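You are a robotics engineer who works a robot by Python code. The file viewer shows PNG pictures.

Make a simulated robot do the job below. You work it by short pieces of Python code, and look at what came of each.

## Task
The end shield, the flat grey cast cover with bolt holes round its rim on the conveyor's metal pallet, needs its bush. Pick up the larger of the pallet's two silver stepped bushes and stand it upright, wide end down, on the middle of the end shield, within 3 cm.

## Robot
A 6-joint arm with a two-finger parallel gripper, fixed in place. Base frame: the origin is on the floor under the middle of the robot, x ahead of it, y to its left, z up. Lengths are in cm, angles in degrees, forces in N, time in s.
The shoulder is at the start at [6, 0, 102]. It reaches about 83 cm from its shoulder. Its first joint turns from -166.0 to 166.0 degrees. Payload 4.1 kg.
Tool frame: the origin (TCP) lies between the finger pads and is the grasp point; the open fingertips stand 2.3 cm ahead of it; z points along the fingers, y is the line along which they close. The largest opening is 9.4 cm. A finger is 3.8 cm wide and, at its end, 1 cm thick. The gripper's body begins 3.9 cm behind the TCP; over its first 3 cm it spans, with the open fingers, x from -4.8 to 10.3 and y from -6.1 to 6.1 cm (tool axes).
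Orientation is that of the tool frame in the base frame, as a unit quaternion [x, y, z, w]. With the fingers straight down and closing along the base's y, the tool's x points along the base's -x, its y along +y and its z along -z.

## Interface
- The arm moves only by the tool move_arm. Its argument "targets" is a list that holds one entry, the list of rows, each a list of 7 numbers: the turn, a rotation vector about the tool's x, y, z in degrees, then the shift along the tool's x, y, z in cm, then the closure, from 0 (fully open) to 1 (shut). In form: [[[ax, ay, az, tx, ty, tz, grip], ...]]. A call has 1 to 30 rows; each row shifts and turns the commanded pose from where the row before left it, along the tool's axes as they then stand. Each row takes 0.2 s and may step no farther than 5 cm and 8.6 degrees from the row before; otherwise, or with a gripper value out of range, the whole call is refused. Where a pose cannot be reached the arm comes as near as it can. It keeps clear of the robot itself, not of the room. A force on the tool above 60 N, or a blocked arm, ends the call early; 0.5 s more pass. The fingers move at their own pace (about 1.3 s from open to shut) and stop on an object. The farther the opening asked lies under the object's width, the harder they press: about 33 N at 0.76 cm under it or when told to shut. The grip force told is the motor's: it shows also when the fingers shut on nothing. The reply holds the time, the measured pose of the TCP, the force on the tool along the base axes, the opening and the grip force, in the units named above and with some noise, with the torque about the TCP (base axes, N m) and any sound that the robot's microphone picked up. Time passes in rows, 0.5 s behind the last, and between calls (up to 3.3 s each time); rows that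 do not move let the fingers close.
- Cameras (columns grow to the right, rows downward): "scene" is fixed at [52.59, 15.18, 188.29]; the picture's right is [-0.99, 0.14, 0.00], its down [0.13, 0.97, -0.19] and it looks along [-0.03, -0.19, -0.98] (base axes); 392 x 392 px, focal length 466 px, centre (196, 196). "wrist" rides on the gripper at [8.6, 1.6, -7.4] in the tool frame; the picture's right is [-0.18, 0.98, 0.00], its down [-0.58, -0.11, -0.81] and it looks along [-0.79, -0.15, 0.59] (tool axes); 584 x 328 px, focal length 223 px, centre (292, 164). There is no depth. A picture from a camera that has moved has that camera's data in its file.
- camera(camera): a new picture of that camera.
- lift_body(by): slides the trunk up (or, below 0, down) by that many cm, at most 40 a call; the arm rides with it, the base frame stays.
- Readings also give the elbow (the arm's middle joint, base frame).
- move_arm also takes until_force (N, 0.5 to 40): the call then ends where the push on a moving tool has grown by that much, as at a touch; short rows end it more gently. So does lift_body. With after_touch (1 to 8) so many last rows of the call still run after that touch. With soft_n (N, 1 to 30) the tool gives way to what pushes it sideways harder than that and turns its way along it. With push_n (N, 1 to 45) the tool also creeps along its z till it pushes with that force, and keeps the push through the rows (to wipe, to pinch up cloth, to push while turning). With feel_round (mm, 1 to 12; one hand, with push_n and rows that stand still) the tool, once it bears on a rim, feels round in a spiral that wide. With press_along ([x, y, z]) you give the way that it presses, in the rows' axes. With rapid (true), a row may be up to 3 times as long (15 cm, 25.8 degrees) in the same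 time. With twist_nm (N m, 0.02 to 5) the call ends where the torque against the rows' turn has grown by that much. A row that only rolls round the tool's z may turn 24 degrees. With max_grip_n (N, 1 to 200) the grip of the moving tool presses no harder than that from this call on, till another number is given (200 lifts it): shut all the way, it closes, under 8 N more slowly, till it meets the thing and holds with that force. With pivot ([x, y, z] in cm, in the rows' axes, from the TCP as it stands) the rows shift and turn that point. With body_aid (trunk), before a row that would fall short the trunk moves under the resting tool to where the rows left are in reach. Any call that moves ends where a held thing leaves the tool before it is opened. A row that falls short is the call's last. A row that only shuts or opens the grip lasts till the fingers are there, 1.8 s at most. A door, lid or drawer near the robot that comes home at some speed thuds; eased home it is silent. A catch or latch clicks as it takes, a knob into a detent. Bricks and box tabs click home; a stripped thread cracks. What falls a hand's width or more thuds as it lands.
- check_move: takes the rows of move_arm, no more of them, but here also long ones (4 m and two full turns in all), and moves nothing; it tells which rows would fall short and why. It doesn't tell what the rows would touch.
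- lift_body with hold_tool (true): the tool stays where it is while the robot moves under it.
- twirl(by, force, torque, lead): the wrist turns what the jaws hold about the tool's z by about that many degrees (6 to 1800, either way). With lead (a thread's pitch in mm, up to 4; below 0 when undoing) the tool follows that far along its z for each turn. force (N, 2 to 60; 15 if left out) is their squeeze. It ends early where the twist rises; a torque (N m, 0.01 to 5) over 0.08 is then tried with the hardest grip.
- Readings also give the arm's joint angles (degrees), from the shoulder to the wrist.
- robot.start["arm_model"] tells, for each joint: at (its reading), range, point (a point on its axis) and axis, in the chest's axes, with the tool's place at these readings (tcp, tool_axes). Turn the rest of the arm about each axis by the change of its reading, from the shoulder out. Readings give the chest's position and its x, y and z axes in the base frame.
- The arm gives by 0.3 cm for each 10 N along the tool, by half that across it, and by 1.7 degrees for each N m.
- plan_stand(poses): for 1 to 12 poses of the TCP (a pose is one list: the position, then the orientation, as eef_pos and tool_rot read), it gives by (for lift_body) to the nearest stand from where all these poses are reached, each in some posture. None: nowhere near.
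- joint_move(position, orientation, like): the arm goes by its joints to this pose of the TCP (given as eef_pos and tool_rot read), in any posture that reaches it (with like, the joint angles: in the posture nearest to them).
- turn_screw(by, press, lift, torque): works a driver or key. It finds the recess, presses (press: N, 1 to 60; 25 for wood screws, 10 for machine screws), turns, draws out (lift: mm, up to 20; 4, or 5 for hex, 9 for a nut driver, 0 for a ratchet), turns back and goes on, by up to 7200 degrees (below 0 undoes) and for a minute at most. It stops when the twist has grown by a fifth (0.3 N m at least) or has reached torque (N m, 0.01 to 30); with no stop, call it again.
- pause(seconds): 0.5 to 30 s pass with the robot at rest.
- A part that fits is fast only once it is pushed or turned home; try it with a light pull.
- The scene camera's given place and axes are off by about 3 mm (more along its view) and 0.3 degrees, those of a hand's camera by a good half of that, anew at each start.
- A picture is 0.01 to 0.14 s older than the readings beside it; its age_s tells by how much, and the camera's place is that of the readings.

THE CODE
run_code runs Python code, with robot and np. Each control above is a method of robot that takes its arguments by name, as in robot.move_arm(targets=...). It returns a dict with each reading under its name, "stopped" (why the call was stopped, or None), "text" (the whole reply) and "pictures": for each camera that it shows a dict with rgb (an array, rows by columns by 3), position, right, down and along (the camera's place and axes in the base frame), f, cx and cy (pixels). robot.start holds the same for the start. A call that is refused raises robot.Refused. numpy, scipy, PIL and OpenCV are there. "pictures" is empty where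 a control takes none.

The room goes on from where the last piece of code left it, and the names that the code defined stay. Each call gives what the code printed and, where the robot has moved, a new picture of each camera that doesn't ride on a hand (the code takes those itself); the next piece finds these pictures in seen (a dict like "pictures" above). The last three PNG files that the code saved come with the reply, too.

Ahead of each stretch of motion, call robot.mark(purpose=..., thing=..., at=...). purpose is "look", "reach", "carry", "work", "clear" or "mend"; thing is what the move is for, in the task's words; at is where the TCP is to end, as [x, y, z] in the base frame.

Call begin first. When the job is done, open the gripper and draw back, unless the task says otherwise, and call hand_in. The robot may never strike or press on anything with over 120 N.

Request:
begin()

```text
The code runs in /workdir/runs/start0.
t: 0.0
eef_pos: [43.69, -22.25, 114.19]
tool_rot: [0.0, 1.0, 0.0, 0.0]
ft_force: [0.0, 0.8, -0.1]
moment: [0.01, -0.02, 0.01]
finger_gap: 9.41
grasp_force: 0.1
joint angles: [30.5, 11.8, 0.0, 84.2, 0.0, 84.0, -30.5]
elbow: [14.57, -4.82, 131.7]
trunk travel left (down, up): [-45.0, 14.0]
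chest position: [-0.05, -0.02, 101.95]
chest axes: [[1.0, -0.0002, 0.0], [0.0002, 1.0, 0.0], [0.0, 0.0, 1.0]]
at 0 s; pictures: scene
```

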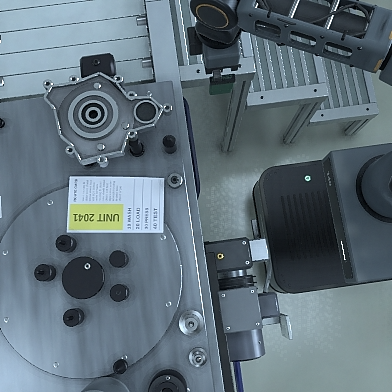

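```python
from PIL import Image
print(robot.start.keys())
print({k:v for k,v in robot.start.items() if k not in ('pictures',)})
s=robot.start['pictures']['scene']
print({k:v for k,v in s.items() if k!='rgb'})
Image.fromarray(s['rgb']).resize((1176,1176),Image.BICUBIC).save('scene.png')
r=robot.camera(camera='wrist')
w=r['pictures']['wrist']
print({k:v for k,v in w.items() if k!='rgb'})
Image.fromarray(w['rgb']).resize((1168,656),Image.BICUBIC).save('wrist.png')
```

```text
dict_keys(['stopped', 'text', 't', 'eef_pos', 'tool_rot', 'ft_force', 'moment', 'finger_gap', 'grasp_force', 'joint angles', 'elbow', 'trunk travel left (down, up)', 'chest position', 'chest axes', 'pictures', 'arm_model'])
{'stopped': None, 'text': 't: 0.0\neef_pos: [43.69, -22.25, 114.19]\ntool_rot: [0.0, 1.0, 0.0, 0.0]\nft_force: [0.0, 0.8, -0.1]\nmoment: [0.01, -0.02, 0.01]\nfinger_gap: 9.41\ngrasp_force: 0.1\njoint angles: [30.5, 11.8, 0.0, 84.2, 0.0, 84.0, -30.5]\nelbow: [14.57, -4.82, 131.7]\ntrunk travel left (down, up): [-45.0, 14.0]\nchest position: [-0.05, -0.02, 101.95]\nchest axes: [[1.0, -0.0002, 0.0], [0.0002, 1.0, 0.0], [0.0, 0.0, 1.0]]', 't': 0.0, 'eef_pos': [43.69, -22.25, 114.19], 'tool_rot': [0.0, 1.0, 0.0, 0.0], 'ft_force': [0.0, 0.8, -0.1], 'moment': [0.01, -0.02, 0.01], 'finger_gap': 9.41, 'grasp_force': 0.1, 'joint angles': [30.5, 11.8, 0.0, 84.2, 0.0, 84.0, -30.5], 'elbow': [14.57, -4.82, 131.7], 'trunk travel left (down, up)': [-45.0, 14.0], 'chest position': [-0.05, -0.02, 101.95], 'chest axes': [[1.0, -0.0002, 0.0], [0.0002, 1.0, 0.0], [0.0, 0.0, 1.0]], 'arm_model': {'at': [30.54, 11.8, 0.0, 84.24, 0.0, 83.96, -30.52], 'range': [[-164.0, 164.0], [-84.0, 118.0], [0.0, 0.0], [2.0, 147.0], [-164.0, 164.0], [-115.0, 115.0], [-172.0, 172.0]], 'point': [[6.0, 0.0, -16.08], [6.0,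 0.0, 0.01], [7.65, -0.97, 9.17], [14.55, -5.05, 29.82], [24.11, -10.69, 32.29], [43.73, -22.26, 29.88], [43.73, -22.26, 22.88]], 'axis': [[0.0, 0.0, -1.0], [0.5081, 0.8613, 0.0], [0.0, 0.0, 0.0], [0.5081, 0.8613, 0.0], [0.8565, -0.5053, -0.1052], [0.5081, 0.8613, -0.0001], [0.0, -0.0001, -1.0]], 'slides': [False, False, False, False, False, False, False], 'tcp': [43.73, -22.26, 12.18], 'tool_axes': [[-1.0, 0.0004, 0.0], [0.0004, 1.0, -0.0001], [0.0, -0.0001, -1.0]]}}
{'position': array([ 52.59,  15.18, 188.29]), 'right': array([-0.9907,  0.1361,  0.    ]), 'down': array([ 0.1337,  0.9728, -0.1891]), 'along': array([-0.0257, -0.1873, -0.982 ]), 'f': 466.5, 'cx': 196.0, 'cy': 196.0, 'age_s': 0.051}
{'position': array([ 34.87, -20.65, 121.55]), 'right': array([ 1.840e-01,  9.829e-01, -2.000e-04]), 'down': array([ 0.5814, -0.1087,  0.8063]), 'along': array([ 0.7925, -0.1484, -0.5915]), 'f': 223.2, 'cx': 292.0, 'cy': 164.0, 'age_s': 0.046}
at 0 s; pictures: scene.png, wrist.png
```

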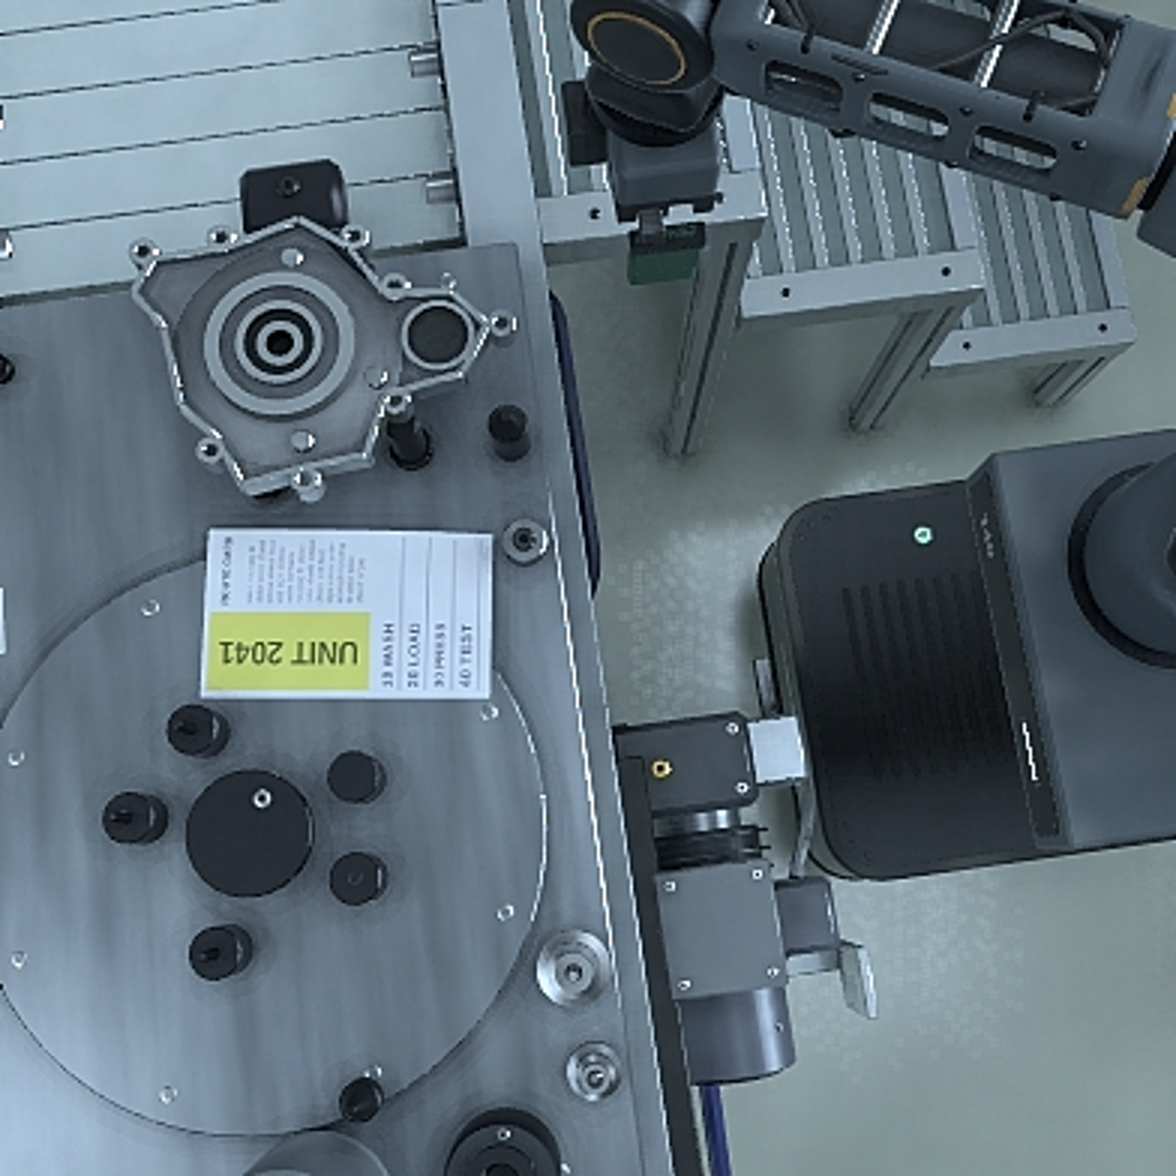

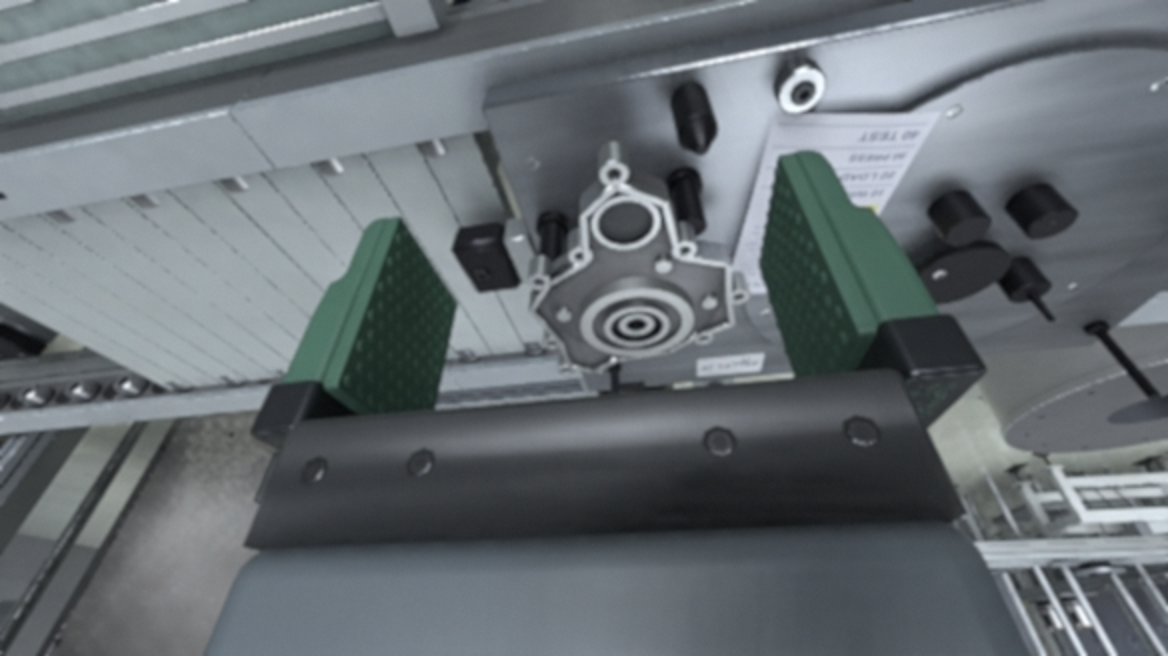

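```python
def ray(p,u,v):
    d=p['along']+p['right']*(u-p['cx'])/p['f']+p['down']*(v-p['cy'])/p['f']
    return np.array(p['position'],float), d/np.linalg.norm(d)
def tri(*obs):
    A=np.zeros((3,3));b=np.zeros(3)
    rs=[ray(*o) for o in obs]
    for o,d in rs:
        M=np.eye(3)-np.outer(d,d);A+=M;b+=M@o
    x=np.linalg.solve(A,b)
    return x.round(2),[round(float(np.linalg.norm(np.cross(x-o,d))),2) for o,d in rs]
def onz(p,u,v,z):
    o,d=ray(p,u,v);return (o+d*(z-o[2])/d[2]).round(2)
def proj(p,X):
    q=np.array(X)-p['position'];z=q@p['along']
    return p['cx']+p['f']*(q@p['right'])/z,p['cy']+p['f']*(q@p['down'])/z
def crop(p,box,k,name):
    Image.fromarray(p['rgb']).crop(box).resize(((box[2]-box[0])*k,(box[3]-box[1])*k),Image.BICUBIC).save(name)
w0=w;s0=s
for n,a,b in [('shield centre',(280,343),(635,324)),('ear',(503,323),(614,173)),('socket',(525,540),(803,90)),('papercorner',(492,534),(779,113)),('paper2',(492,698),(938,111)),('bigdisc pin',(262,798),(938,274)),('small bore',(437,337),(624,221)),('screw',(489,711),(953,110)),('pallet corner',(517,243),(485,106))]:
    print(n,tri((s,a[0]/3,a[1]/3),(w,b[0]/2,b[1]/2)))
crop(s,(150,290,230,392),10,'a.png')
crop(s,(30,50,190,190),7,'b.png')
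crop(w,(240,50,400,210),7,'c.png')
```

```text
shield centre (array([ 68.91, -22.23,  96.4 ]), [0.11, 0.11])
ear (array([ 53.42, -22.15,  94.89]), [0.16, 0.16])
socket (array([53.87, -7.95, 88.04]), [0.26, 0.26])
papercorner (array([56.23, -8.99, 86.69]), [0.32, 0.32])
paper2 (array([57.82,  3.09, 87.3 ]), [0.14, 0.14])
bigdisc pin (array([74.22,  8.27, 90.48]), [0.23, 0.23])
small bore (array([ 58.2 , -21.97,  94.34]), [0.15, 0.15])
screw (array([58.04,  4.09, 87.36]), [0.28, 0.28])
pallet corner (array([ 51.61, -32.11,  85.86]), [0.23, 0.23])
at 0 s; pictures: a.png, b.png, c.png
```

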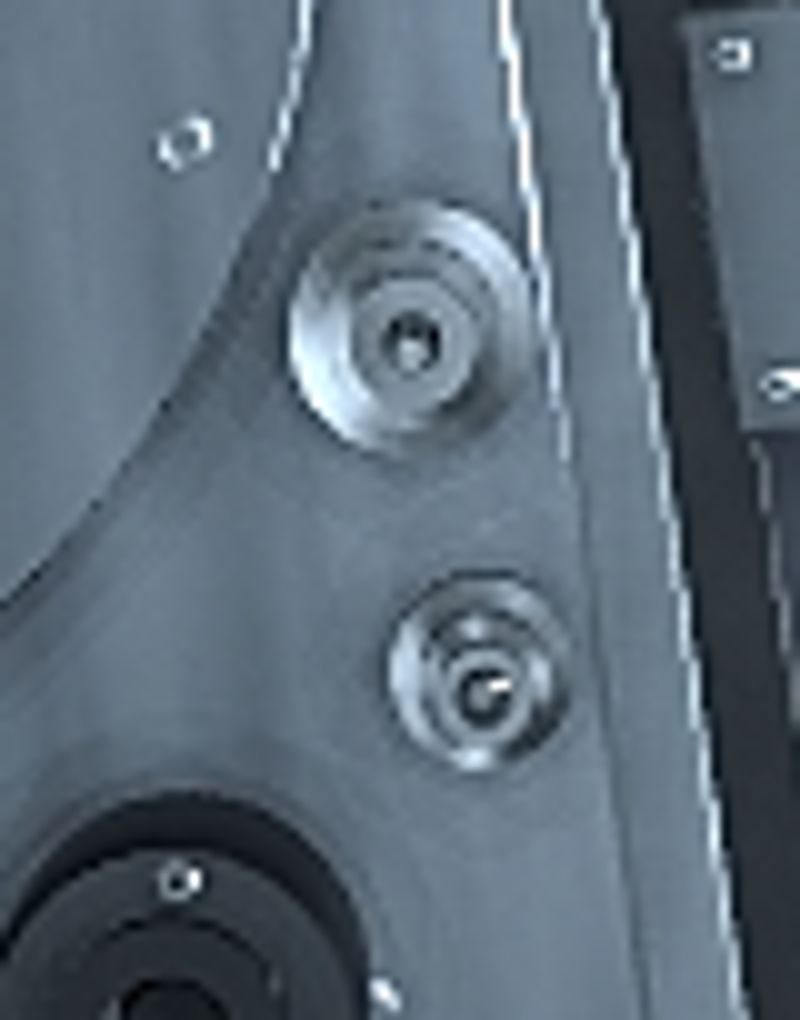

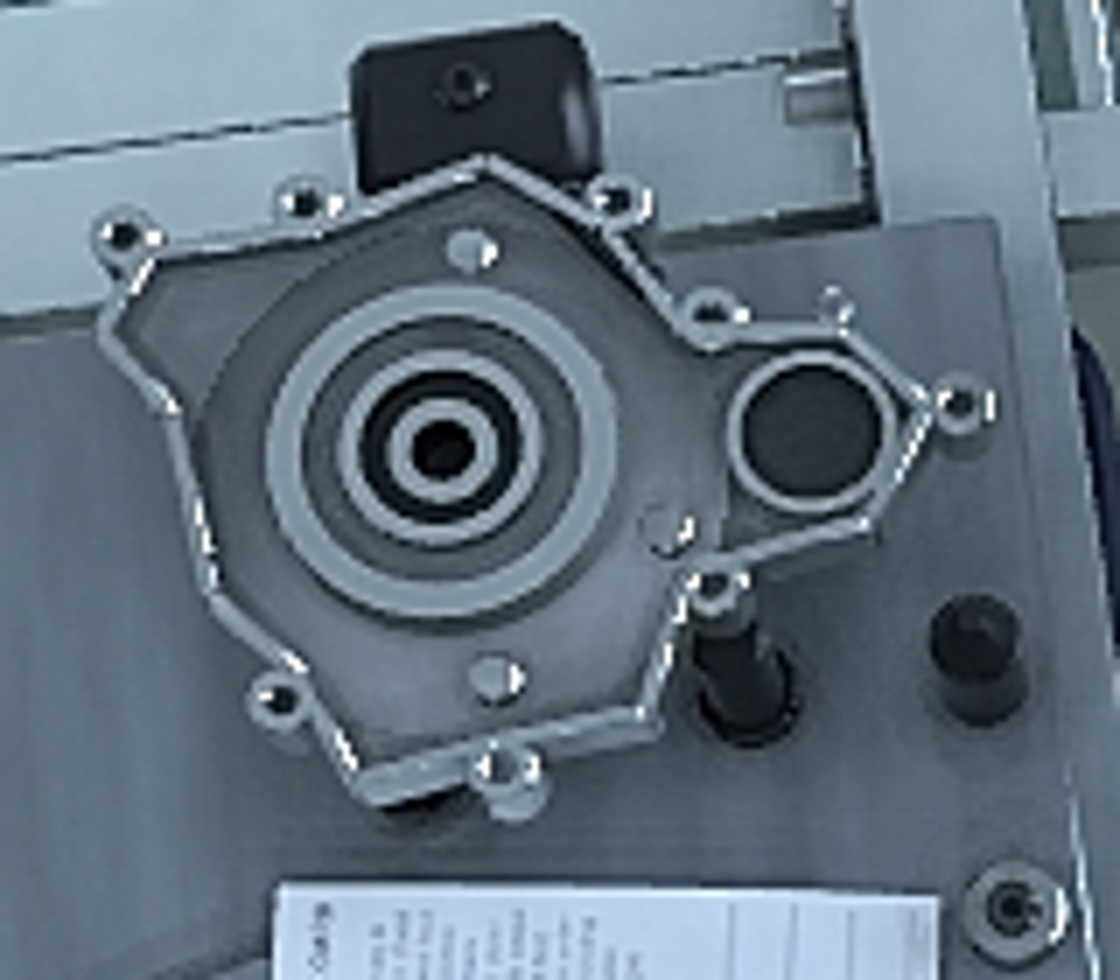

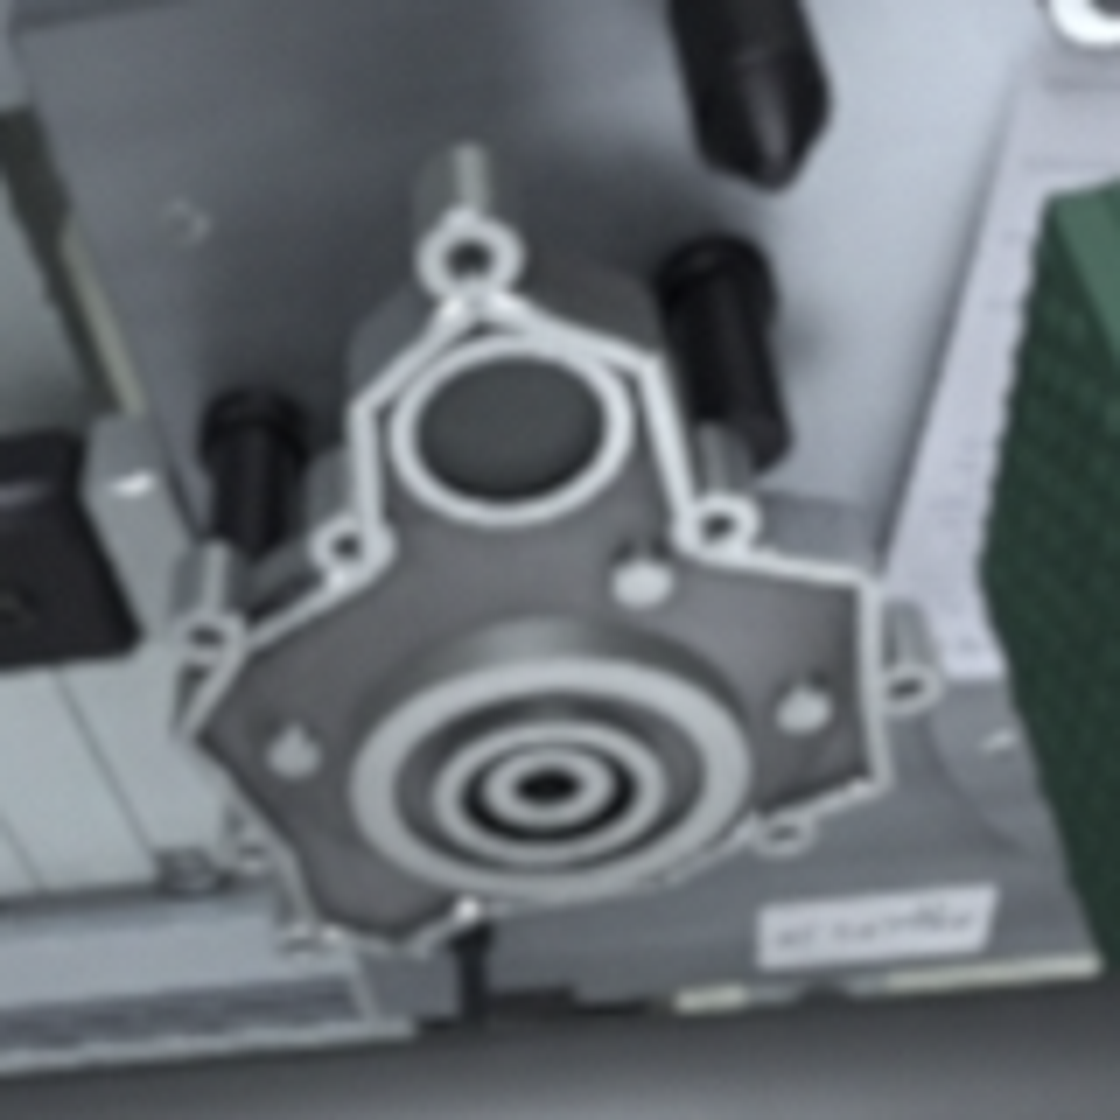

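```python
from scipy.spatial.transform import Rotation as Rot
print(onz(s,191,323,86.5),onz(s,191,324.3,90),onz(s,198,357.3,86.5),onz(s,168,390,90))
cmd={'p':np.array([43.69,-22.25,114.19]),'R':Rot.from_quat([0,1,0,0]),'g':0.0}
def rows_to(pts,g=None,n=None,vmax=4.0,R1=None,ease=True):
    P=np.array([cmd['p']]+[np.array(p,float) for p in pts])
    if len(P)>2:
        from scipy.interpolate import PchipInterpolator
        t=np.r_[0,np.cumsum(np.linalg.norm(np.diff(P,axis=0),axis=1))]
        P=PchipInterpolator(t,P)(np.linspace(0,t[-1],300))
    L=np.r_[0,np.cumsum(np.linalg.norm(np.diff(P,axis=0),axis=1))]
    if n is None: n=max(3,int(np.ceil(L[-1]*(1.5 if ease else 1)/vmax)))
    u=np.linspace(0,1,n+1); e=u*u*(3-2*u) if ease else u
    Q=np.stack([np.interp(e*L[-1],L,P[:,i]) for i in range(3)],1)
    R0=cmd['R']; rv=np.zeros(3) if R1 is None else (R0.inv()*R1).as_rotvec()
    g0=cmd['g']; g=g0 if g is None else g
    rows=[]
    for i in range(n):
        Ri=R0*Rot.from_rotvec(rv*e[i])
        rows.append([*np.degrees(rv*(e[i+1]-e[i])),*Ri.inv().apply(Q[i+1]-Q[i]),g0+(g-g0)*min(1,u[i+1]*1.3)])
    return [[float(x) for x in r] for r in rows],Q[-1],R0*Rot.from_rotvec(rv),g
def go(pts,g=None,n=None,vmax=4.0,R1=None,ease=True,**kw):
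    rows,p,R,g=rows_to(pts,g,n,vmax,R1,ease)
    r=robot.move_arm(targets=[rows],**kw)
    cmd.update(p=p,R=R,g=g)
    print(r['text'])
    return r
rows,*_=rows_to([[47,20,104]])
print(robot.check_move(targets=[rows])['text'])
print(robot.plan_stand(poses=[[54.5,23,88,0,1,0,0],[68.9,-22.2,99,0,1,0,0],[68.9,-22.2,110,0,1,0,0]])['text'])
```

```text
[54.69 22.67 86.5 ] [54.65 22.67 90.  ] [54.17 29.72 86.5 ] [60.87 34.56 90.  ]
every row is in reach
by: None
at 0 s; pictures: scene
```

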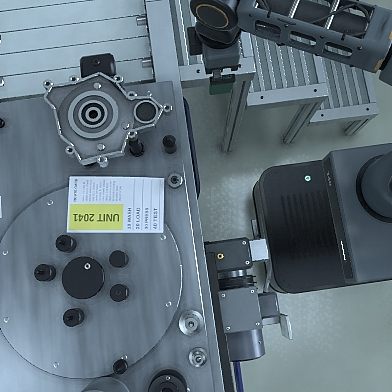

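```python
for p in [[54.6,22.7,88],[54.6,22.7,100],[68.9,-22.2,98],[68.9,-22.2,100],[68.9,-22.2,103],[68.9,-22.2,106],[68.9,-22.2,110]]:
    rows,*_=rows_to([p],n=3)
    print(p,robot.plan_stand(poses=[p+[0,1,0,0]])['text'],'|',robot.check_move(targets=[rows])['text'])
```

```text
[54.6, 22.7, 88] by: 0.0 | every row is in reach
[54.6, 22.7, 100] by: 10.0 | every row is in reach
[68.9, -22.2, 98] by: None | would fall short: row 3 (row 3: the arm is stretched; short by 4.1 cm and 0.0 degrees; no clear posture reaches the last pose from here; it does with the tool turned by [0.0, -30.0, 0.0] degrees about the base axes; with body_aid the robot looks for a place from which the rows are in reach)
[68.9, -22.2, 100] by: None | would fall short: row 3 (row 3: the arm is stretched; short by 4.6 cm and 0.0 degrees; no clear posture reaches the last pose from here; it does with the tool turned by [0.0, -30.0, 0.0] degrees about the base axes; with body_aid the robot looks for a place from which the rows are in reach)
[68.9, -22.2, 103] by: None | would fall short: row 3 (row 3: the arm is stretched; short by 5.4 cm and 0.0 degrees; no clear posture reaches the last pose from here; it does with the tool turned by [0.0, -30.0, 0.0] degrees about the base axes; with body_aid the robot looks for a place from which the rows are in reach)
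[68.9, -22.2, 106] by: None | would fall short: row 3 (row 3: the arm is stretched; short by 6.4 cm and 0.0 degrees; no clear posture reaches the last pose from here; with body_aid the robot looks for a place from which the rows are in reach)
[68.9, -22.2, 110] by: None | would fall short: row 2, 3 (row 2: the arm is stretched; short by 1.1 cm and 0.0 degrees; no clear posture reaches the last pose from here; with body_aid the robot looks for a place from which the rows are in reach)
at 0 s; pictures: scene
```

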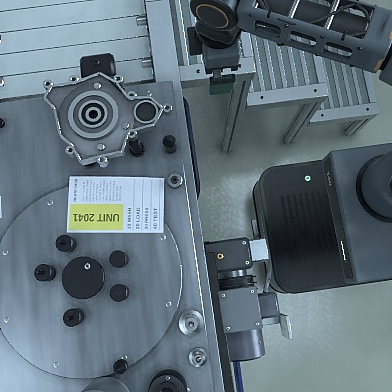

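```python
Rd=Rot.from_quat([0,1,0,0])
def ori(yaw,tilt): return Rot.from_euler('z',yaw,degrees=True)*Rot.from_euler('y',-tilt,degrees=True)*Rd
print(ori(0,20).as_matrix().round(2))
def camat(p,R):
    return dict(position=np.array(p)+R.apply([8.6,1.6,-7.4]),right=R.apply([-0.184,0.983,0]),down=R.apply([-0.5814,-0.1087,-0.8063]),along=R.apply([-0.7925,-0.1484,0.5915]),f=223.2,cx=292,cy=164)
for t in (15,18,20,22,25):
  for z in (99,102,105):
    rows,*_=rows_to([[68.9,-22.2,z]],n=4,R1=ori(-19,t))
    print(t,z,robot.check_move(targets=[rows])['text'][:110])
for p,R in [([45.5,0,108],ori(20,0)),([45.5,0,108],ori(20,5)),([45,-2,109],ori(25,0))]:
    c=camat(p,R)
    print([np.round(proj(c,X)) for X in ([43,20,86],[41,12,86],[46,12,86],[54.6,22.7,88],[54.2,29.7,88])])
crop(s,(190,220,310,392),6,'a.png')
```

```text
[[-0.94  0.    0.34]
 [ 0.    1.    0.  ]
 [-0.34  0.   -0.94]]
15 99 every row is in reach
15 102 every row is in reach
15 105 every row is in reach
18 99 every row is in reach
18 102 every row is in reach
18 105 every row is in reach
20 99 every row is in reach
20 102 every row is in reach
20 105 every row is in reach
22 99 every row is in reach
22 102 every row is in reach
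22 105 every row is in reach
25 99 every row is in reach
25 102 every row is in reach
25 105 every row is in reach
[array([471.,   3.]), array([417., -35.]), array([391.,  20.]), array([431., 101.]), array([475., 105.])]
[array([478., -19.]), array([423., -61.]), array([394.,  -0.]), array([432.,  86.]), array([475.,  89.])]
[array([467.,  26.]), array([424., -13.]), array([396.,  34.]), array([424., 111.]), array([462., 118.])]
at 0 s; pictures: scene, a.png
```

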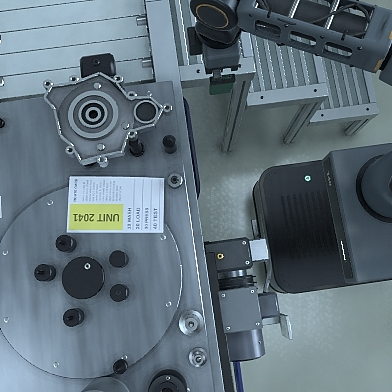

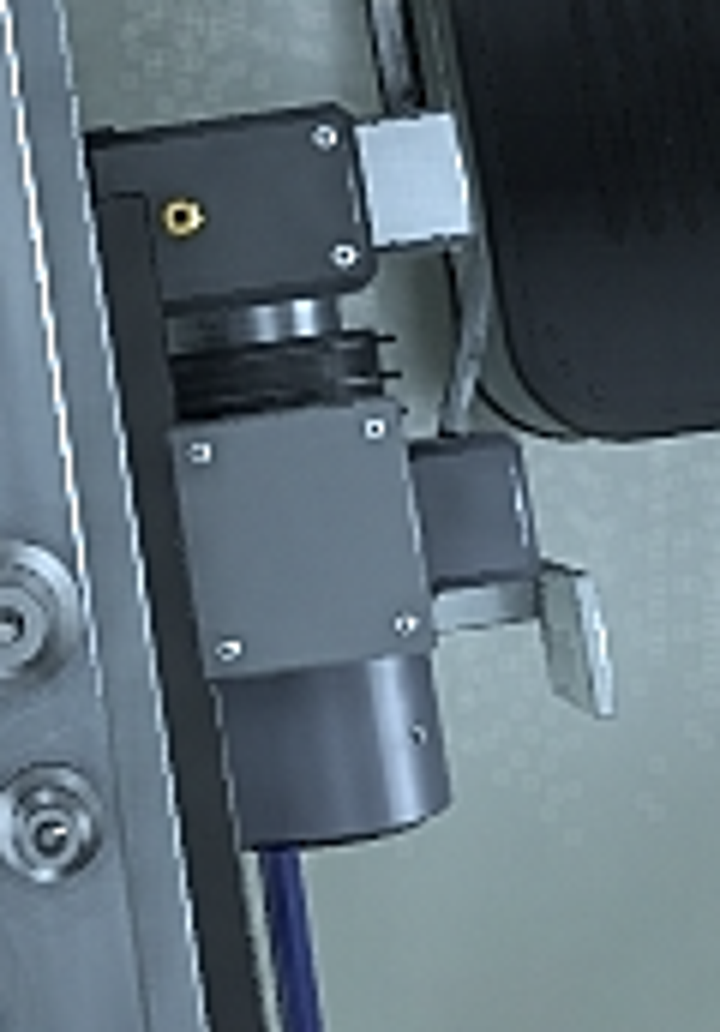

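```python
p1=[45,9,107];R1=ori(22,2)
c=camat(p1,R1)
print([np.round(proj(c,X)) for X in ([43,20,86],[46,24,86],[46,12,86],[54.6,22.7,88],[54.2,29.7,88])])
robot.mark(purpose='reach',thing='larger silver stepped bush',at=p1)
r=go([p1],g=0.25,R1=R1,vmax=4.6)
w1=robot.camera(camera='wrist')['pictures']['wrist']
Image.fromarray(w1['rgb']).resize((1168,656),Image.BICUBIC).save('wrist.png')
```

```text
[array([397.,  -8.]), array([413.,  30.]), array([316.,   7.]), array([371.,  97.]), array([416., 102.])]
t: 2.9
eef_pos: [45.06, 8.92, 106.93]
tool_rot: [-0.189, 0.982, 0.002, 0.018]
ft_force: [-0.8, 0.4, -0.5]
moment: [0.0, 0.03, 0.01]
finger_gap: 7.08
grasp_force: 0.0
joint angles: [-12.9, 5.5, 0.0, 104.6, 0.2, 67.9, -9.0]
elbow: [12.21, 1.43, 132.82]
joints allow a turn about the tool's z of: [180.0, -160.0]
trunk travel left (down, up): [-45.0, 14.0]
chest position: [-0.06, -0.02, 101.95]
chest axes: [[1.0, 0.0, 0.0001], [0.0, 1.0, 0.0], [-0.0001, 0.0, 1.0]]
at 3 s; pictures: scene, wrist.png
```

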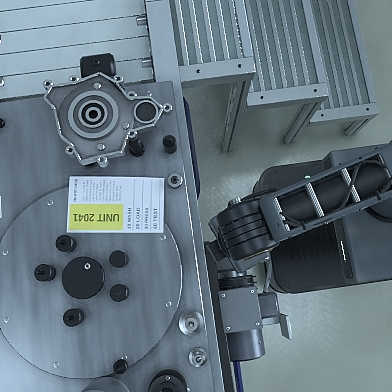

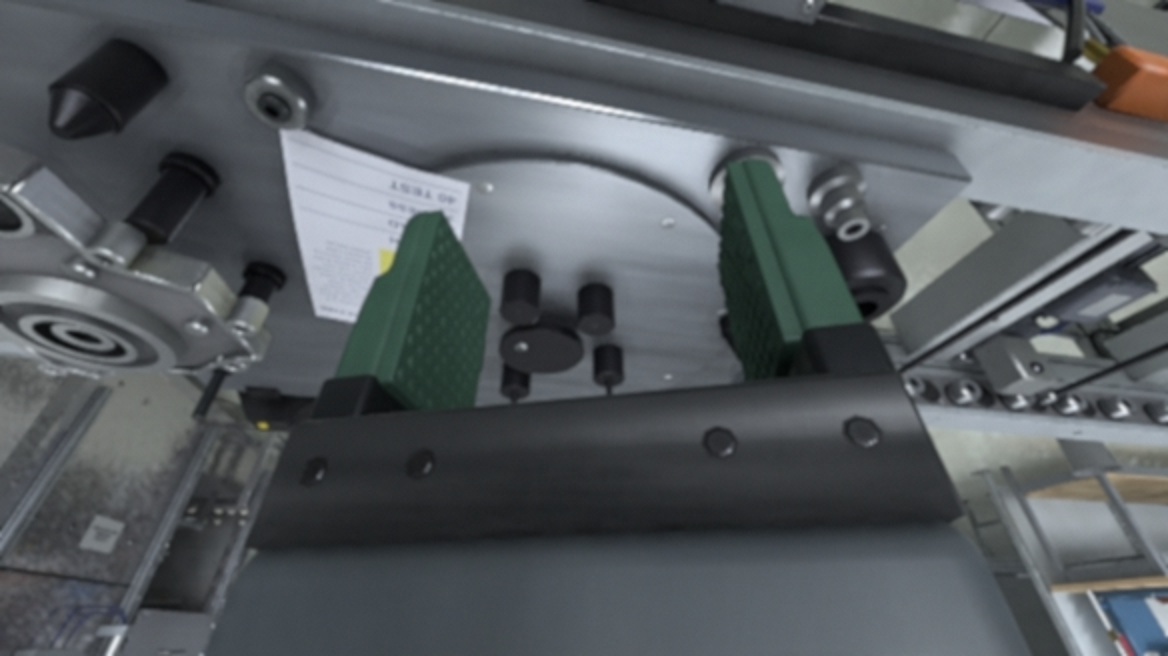

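```python
crop(w1,(340,0,470,140),8,'a.png')
print('small top',tri((s,198.5,359.2),(w1,853/2,229/2)))
print('motor screw',tri((s,190+229/6,220+650/6),(w1,810/2,8/2)))
print('hub',tri((s,280/3,343/3),(w1,77/2,337/2),(w0,635/2,324/2)))
print('socket',tri((s,525/3,540/3),(w1,272/2,105/2),(w0,803/2,90/2)))
print('screw',tri((s,489/3,711/3),(w1,487/2,187/2),(w0,953/2,110/2)))
print('screw2',tri((s,505/3,912/3),(w1,669/2,222/2)))
crop(w1,(0,100,150,200),7,'b.png')
```

```text
small top (array([53.89, 29.62, 90.88]), [0.22, 0.22])
motor screw (array([46.4 , 25.86, 76.74]), [0.19, 0.19])
hub (array([ 68.73, -22.26,  96.62]), [0.17, 0.2, 0.19])
socket (array([53.84, -7.97, 88.05]), [0.26, 0.06, 0.25])
screw (array([58.1 ,  4.26, 87.17]), [0.4, 0.23, 0.21])
screw2 (array([58.77, 18.36, 87.24]), [0.27, 0.27])
at 3 s; pictures: a.png, b.png
```

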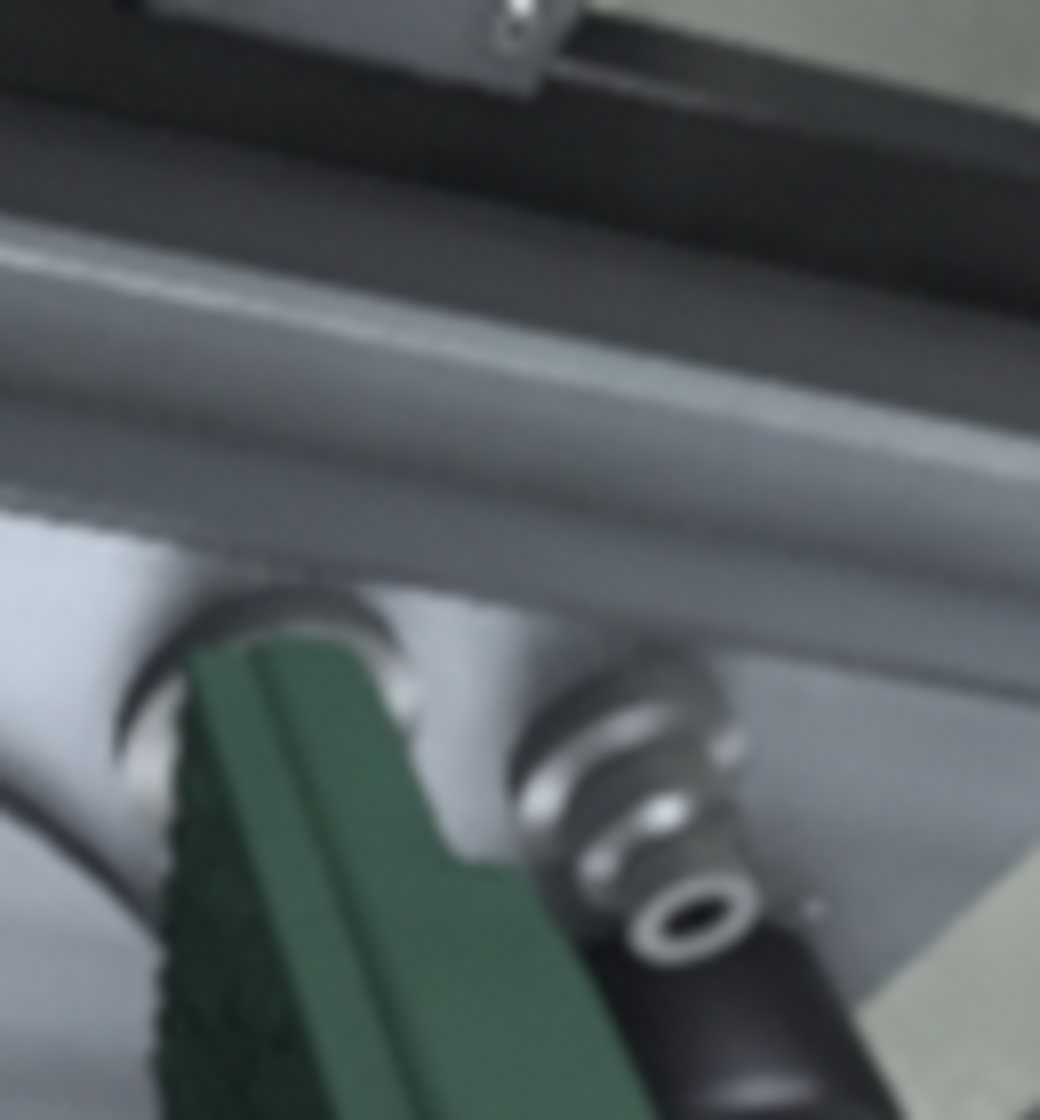

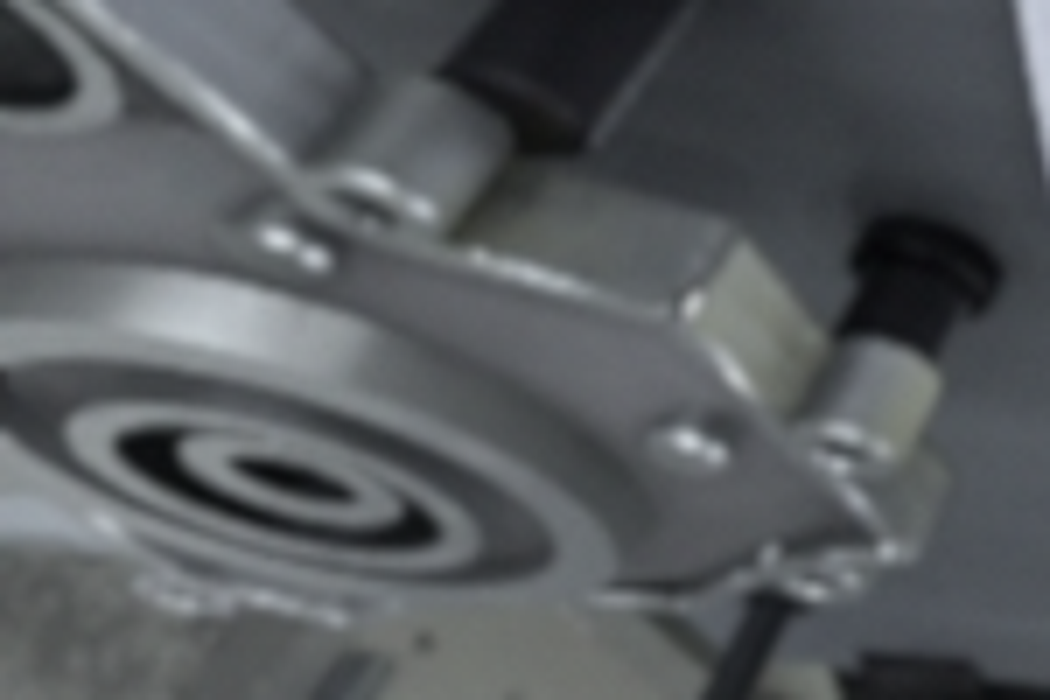

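```python
Rg=ori(22,17)
zt=Rg.apply([0,0,1])
p2=np.array([54.5,22.6,90.5])-9*zt
print(p2)
robot.mark(purpose='reach',thing='larger silver stepped bush',at=p2.round(1).tolist())
r=go([p2],g=0.25,R1=Rg,vmax=3.6)
w2=robot.camera(camera='wrist')['pictures']['wrist']
Image.fromarray(w2['rgb']).resize((1168,656),Image.BICUBIC).save('wrist.png')
crop(w2,(230,0,400,130),7,'a.png')
```

```text
[52.06025908 21.61428069 99.1067428 ]
t: 4.8
eef_pos: [52.15, 21.6, 98.93]
tool_rot: [-0.188, 0.971, 0.028, 0.145]
ft_force: [-0.2, 0.0, -0.7]
moment: [-0.02, -0.03, -0.02]
finger_gap: 7.08
grasp_force: 0.0
joint angles: [-25.4, 21.5, 0.0, 98.8, -1.3, 42.7, 4.2]
elbow: [19.42, 6.4, 129.58]
joints allow a turn about the tool's z of: [160.0, -170.0]
trunk travel left (down, up): [-45.0, 14.0]
chest position: [-0.05, -0.02, 101.95]
chest axes: [[1.0, 0.0, 0.0], [0.0, 1.0, 0.0], [0.0, 0.0, 1.0]]
at 5 s; pictures: scene, wrist.png, a.png
```

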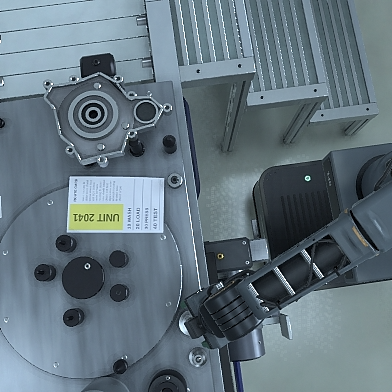

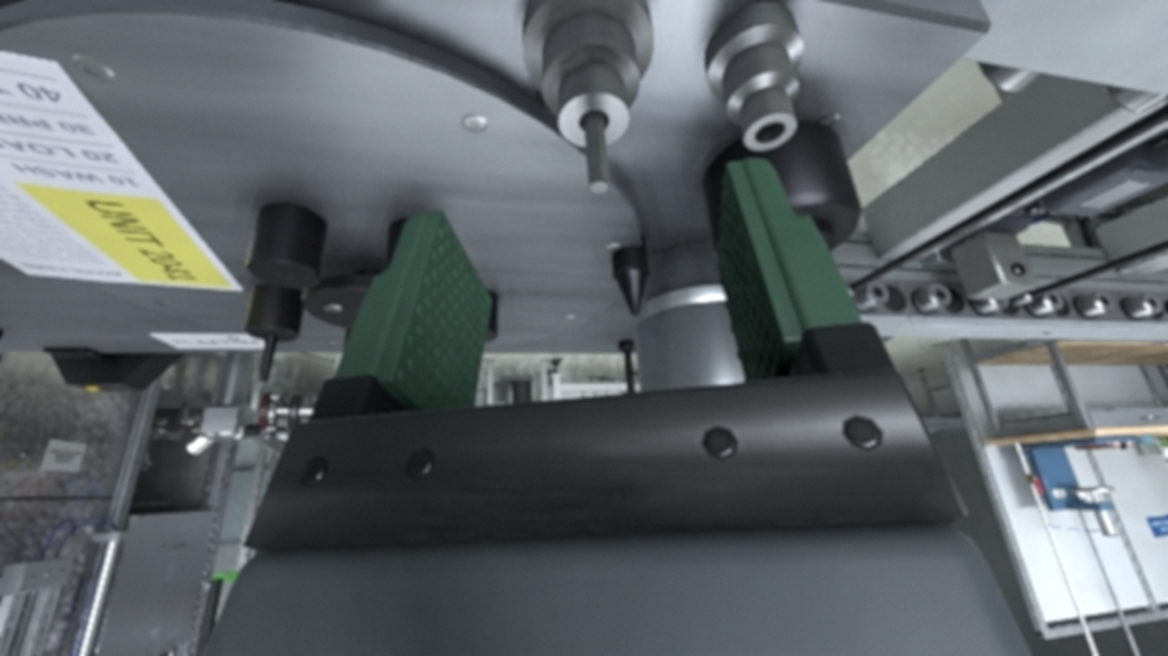

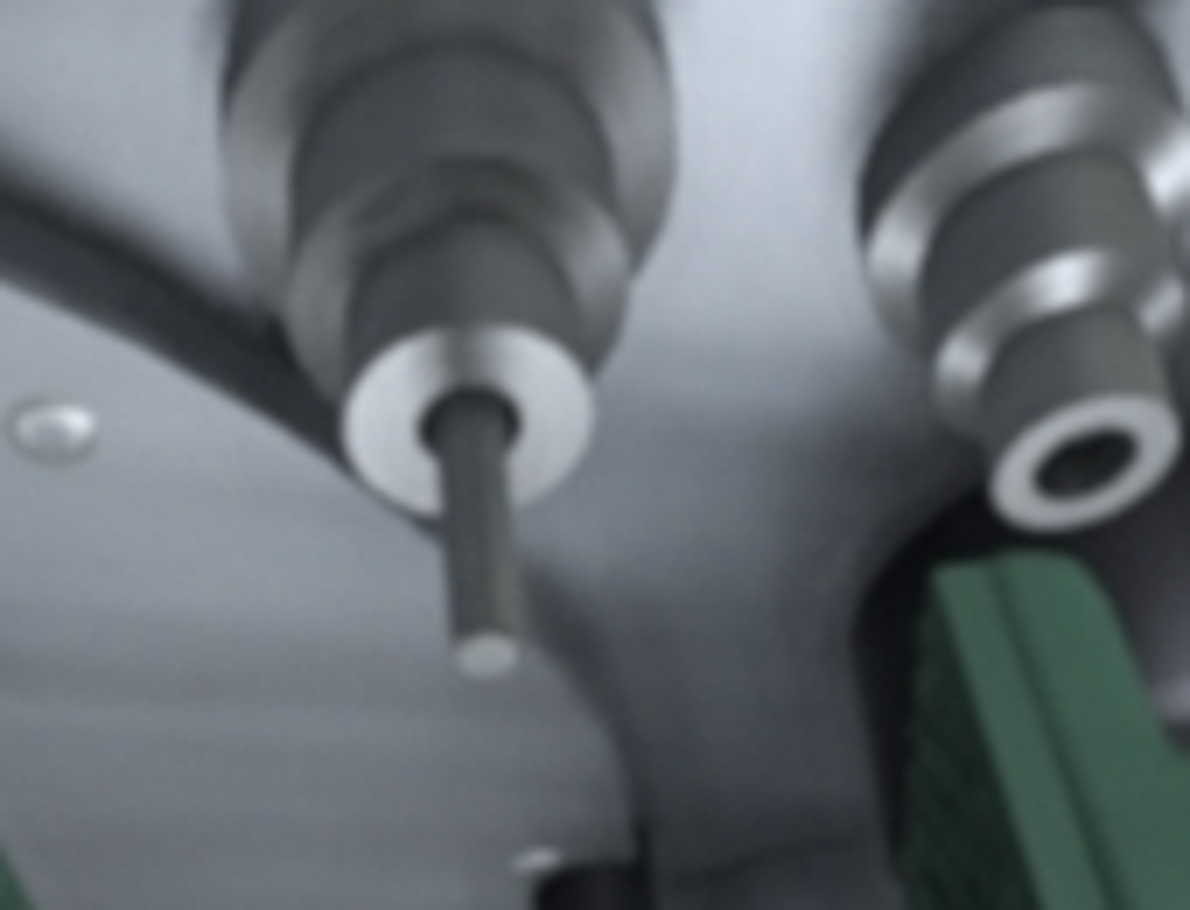

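```python
print('top',tri((s,191.1,324.3),(w2,230+468/7,422/7)))
print('pin',tri((s,191.1,325.0),(w2,230+486/7,655/7)))
print('small',tri((s,198.5,359.2),(w1,853/2,229/2),(w2,230+1085/7,463/7)),tri((w1,853/2,229/2),(w2,230+1085/7,463/7)))
print('screw2',tri((s,505/3,912/3),(w1,669/2,222/2),(w2,230+52/7,428/7)),tri((w1,669/2,222/2),(w2,230+52/7,428/7)))
from PIL import ImageDraw
def overlay(p,box,k,circs,name):
    im=Image.fromarray(p['rgb']).crop(box).resize(((box[2]-box[0])*k,(box[3]-box[1])*k),Image.BICUBIC)
    d=ImageDraw.Draw(im)
    for (x,y,z,rad,col) in circs:
        for a in np.linspace(0,2*np.pi,60):
            u,v=proj(p,[x+rad*np.cos(a),y+rad*np.sin(a),z]);u=(u-box[0])*k;v=(v-box[1])*k
            d.ellipse([u-1.5,v-1.5,u+1.5,v+1.5],fill=col)
    im.save(name)
c=tri((s,191.1,324.3),(w2,230+468/7,422/7))[0]
c=onz(w2,230+468/7,422/7,c[2]);print(c)
x,y,z=c
overlay(w2,(240,0,360,110),9,[(x,y,z,1.35,'red'),(x,y,z-1.6,1.35,'red'),(x,y,z-1.9,2.0,'yellow'),(x,y,z-3.6,2.0,'yellow'),(x,y,z-4,2.8,'cyan'),(x,y,86.1,2.8,'cyan'),(x,y,95.3,0.3,'lime')],'a.png')
```

```text
top (array([54.58, 22.83, 90.42]), [0.19, 0.19])
pin (array([54.52, 22.76, 93.5 ]), [0.23, 0.23])
small (array([53.84, 29.73, 90.82]), [0.33, 0.11, 0.22]) (array([54.13, 30.27, 90.38]), [0.0, 0.0])
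screw2 (array([58.8 , 18.4 , 87.12]), [0.3, 0.24, 0.07]) (array([58.43, 18.48, 87.46]), [0.04, 0.04])
[54.56 23.02 90.42]
at 5 s; pictures: a.png
```

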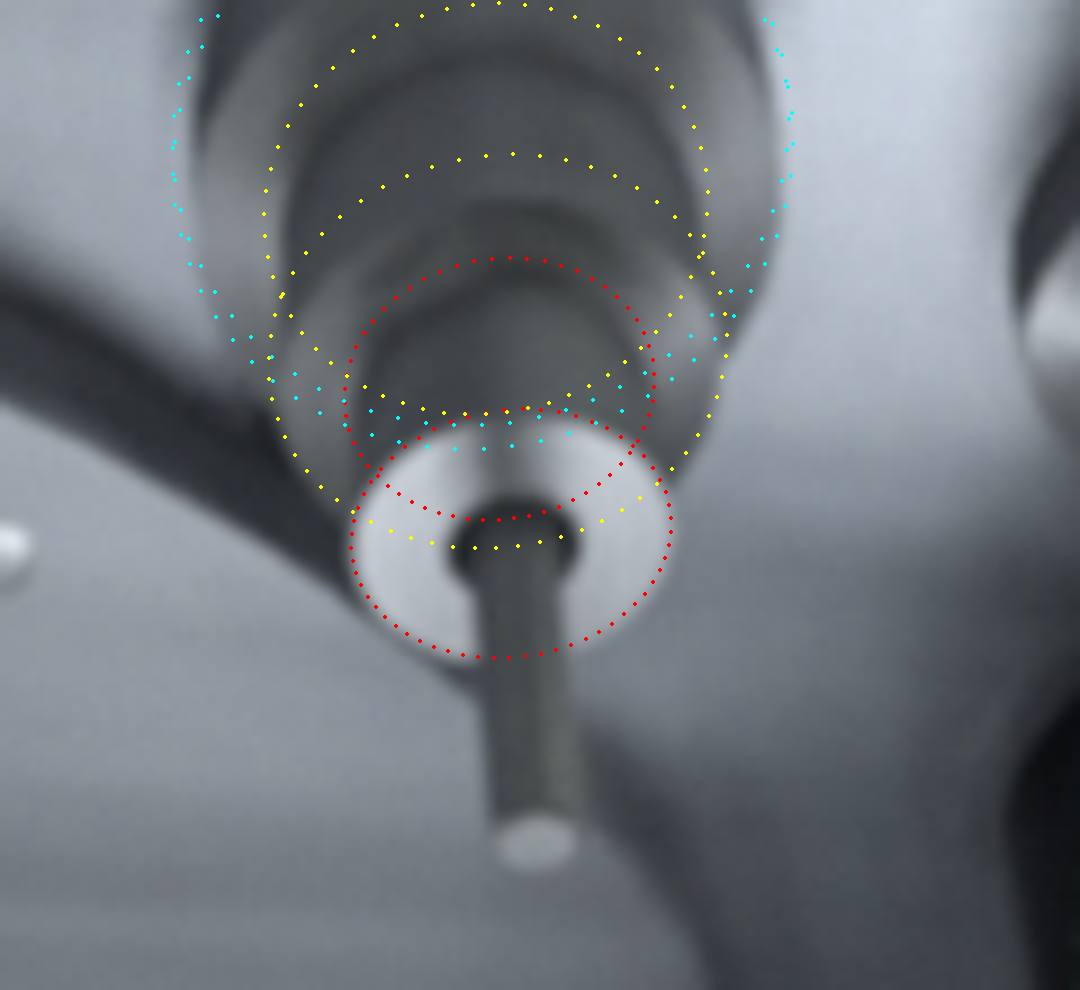

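```python
pm=np.array(r['eef_pos']);Rm=Rot.from_quat(r['tool_rot'])
def totool(p,pm,Rm):
    q=dict(p);q['position']=Rm.inv().apply(p['position']-pm)
    for k in('right','down','along'):q[k]=Rm.inv().apply(p[k])
    return q
wt=totool(w2,pm,Rm);print({k:v for k,v in wt.items() if k!='rgb'})
crop(w2,(190,90,260,170),12,'a.png');crop(w2,(345,65,415,145),12,'b.png')
print(onz(wt,440/2,211/2,2.3),onz(wt,727/2,162/2,2.3))
print(onz(wt,400/2,218/2,2.3),onz(wt,780/2,155/2,2.3))
print(Rm.inv().apply(np.array([54.56,23.02,90.42])-pm),Rm.inv().apply(np.array([54.56,22.65,90.42])-pm))
print(onz(w2,230+486/7,655/7,93.5))
```

```text
{'position': array([ 8.77698034,  1.69698952, -7.44909005]), 'right': array([-0.1849257 ,  0.98269926, -0.00190411]), 'down': array([-0.58119067, -0.11088377, -0.80627508]), 'along': array([-0.79248978, -0.1481314 ,  0.59162908]), 'f': 223.2, 'cx': 292.0, 'cy': 164.0, 'age_s': 0.029}
[ 1.73 -3.59  2.3 ] [1.82 3.97 2.3 ]
[ 1.71 -4.78  2.3 ] [1.78 5.22 2.3 ]
[-0.15926966  0.41916535  8.94670518] [-0.02718774  0.07590024  8.90641342]
[54.49 22.99 93.5 ]
at 5 s; pictures: a.png, b.png
```

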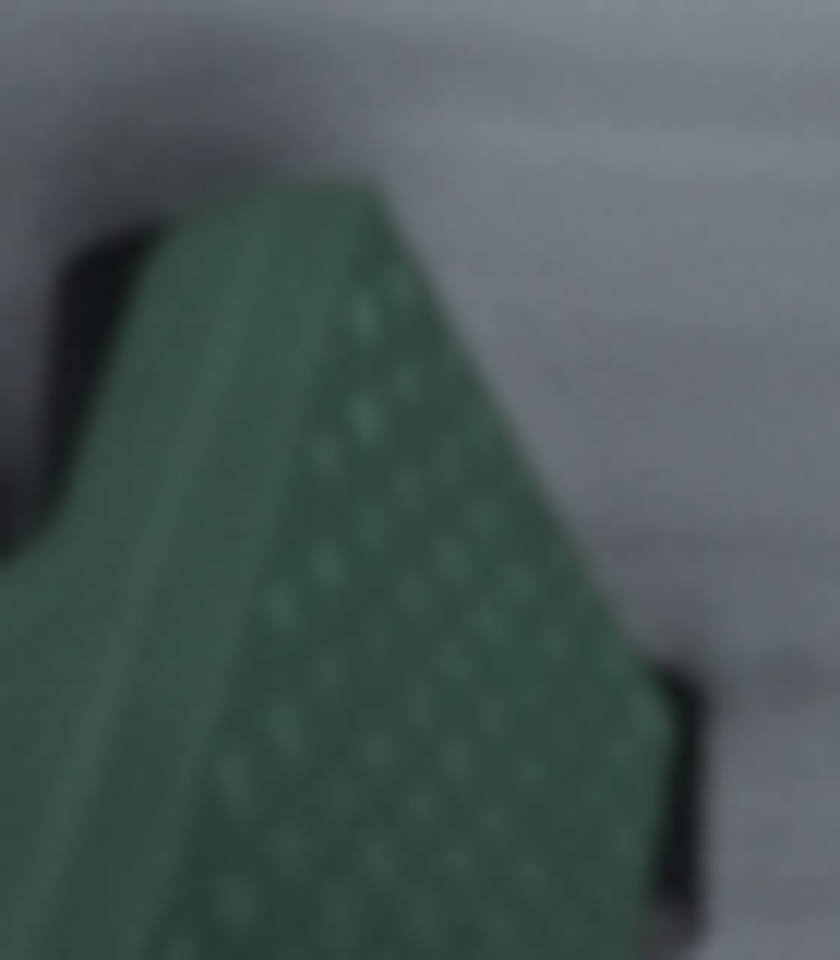

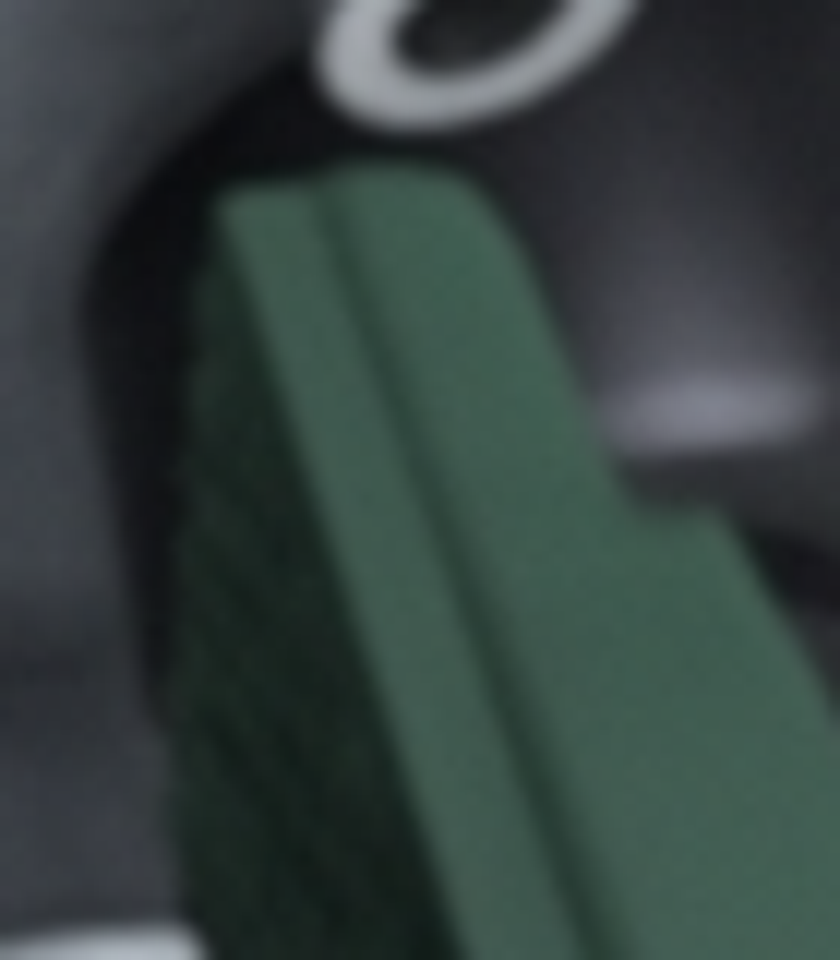

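```python
pg=np.array([54.55,22.78,87.95])-2.3*zt
print(pg)
robot.mark(purpose='reach',thing='larger silver stepped bush',at=pg.round(1).tolist())
r=go([pg],g=0.40,n=8)
w3=robot.camera(camera='wrist')['pictures']['wrist']
Image.fromarray(w3['rgb']).resize((1168,656),Image.BICUBIC).save('wrist.png')
x,y,z=54.56,23.02,90.42
overlay(w3,(200,40,400,230),6,[(x,y,z,1.33,'red'),(x,y,z-1.5,1.9,'yellow'),(x,y,z-3.1,2.65,'cyan'),(x,y,93.5,0.3,'lime')],'a.png')
```

```text
[53.92651065 22.52809395 90.14950094]
t: 6.6
eef_pos: [53.93, 22.62, 90.07]
tool_rot: [-0.188, 0.971, 0.028, 0.145]
ft_force: [0.0, -0.6, -0.5]
moment: [-0.01, -0.03, 0.01]
finger_gap: 5.65
grasp_force: 0.1
joint angles: [-25.5, 32.9, 0.0, 97.9, -1.8, 32.3, 4.9]
elbow: [23.89, 8.46, 126.17]
joints allow a turn about the tool's z of: [160.0, -170.0]
trunk travel left (down, up): [-45.0, 14.0]
chest position: [-0.04, -0.01, 101.95]
chest axes: [[1.0, 0.0, -0.0001], [0.0, 1.0, -0.0002], [0.0001, 0.0002, 1.0]]
at 7 s; pictures: scene, wrist.png, a.png
```

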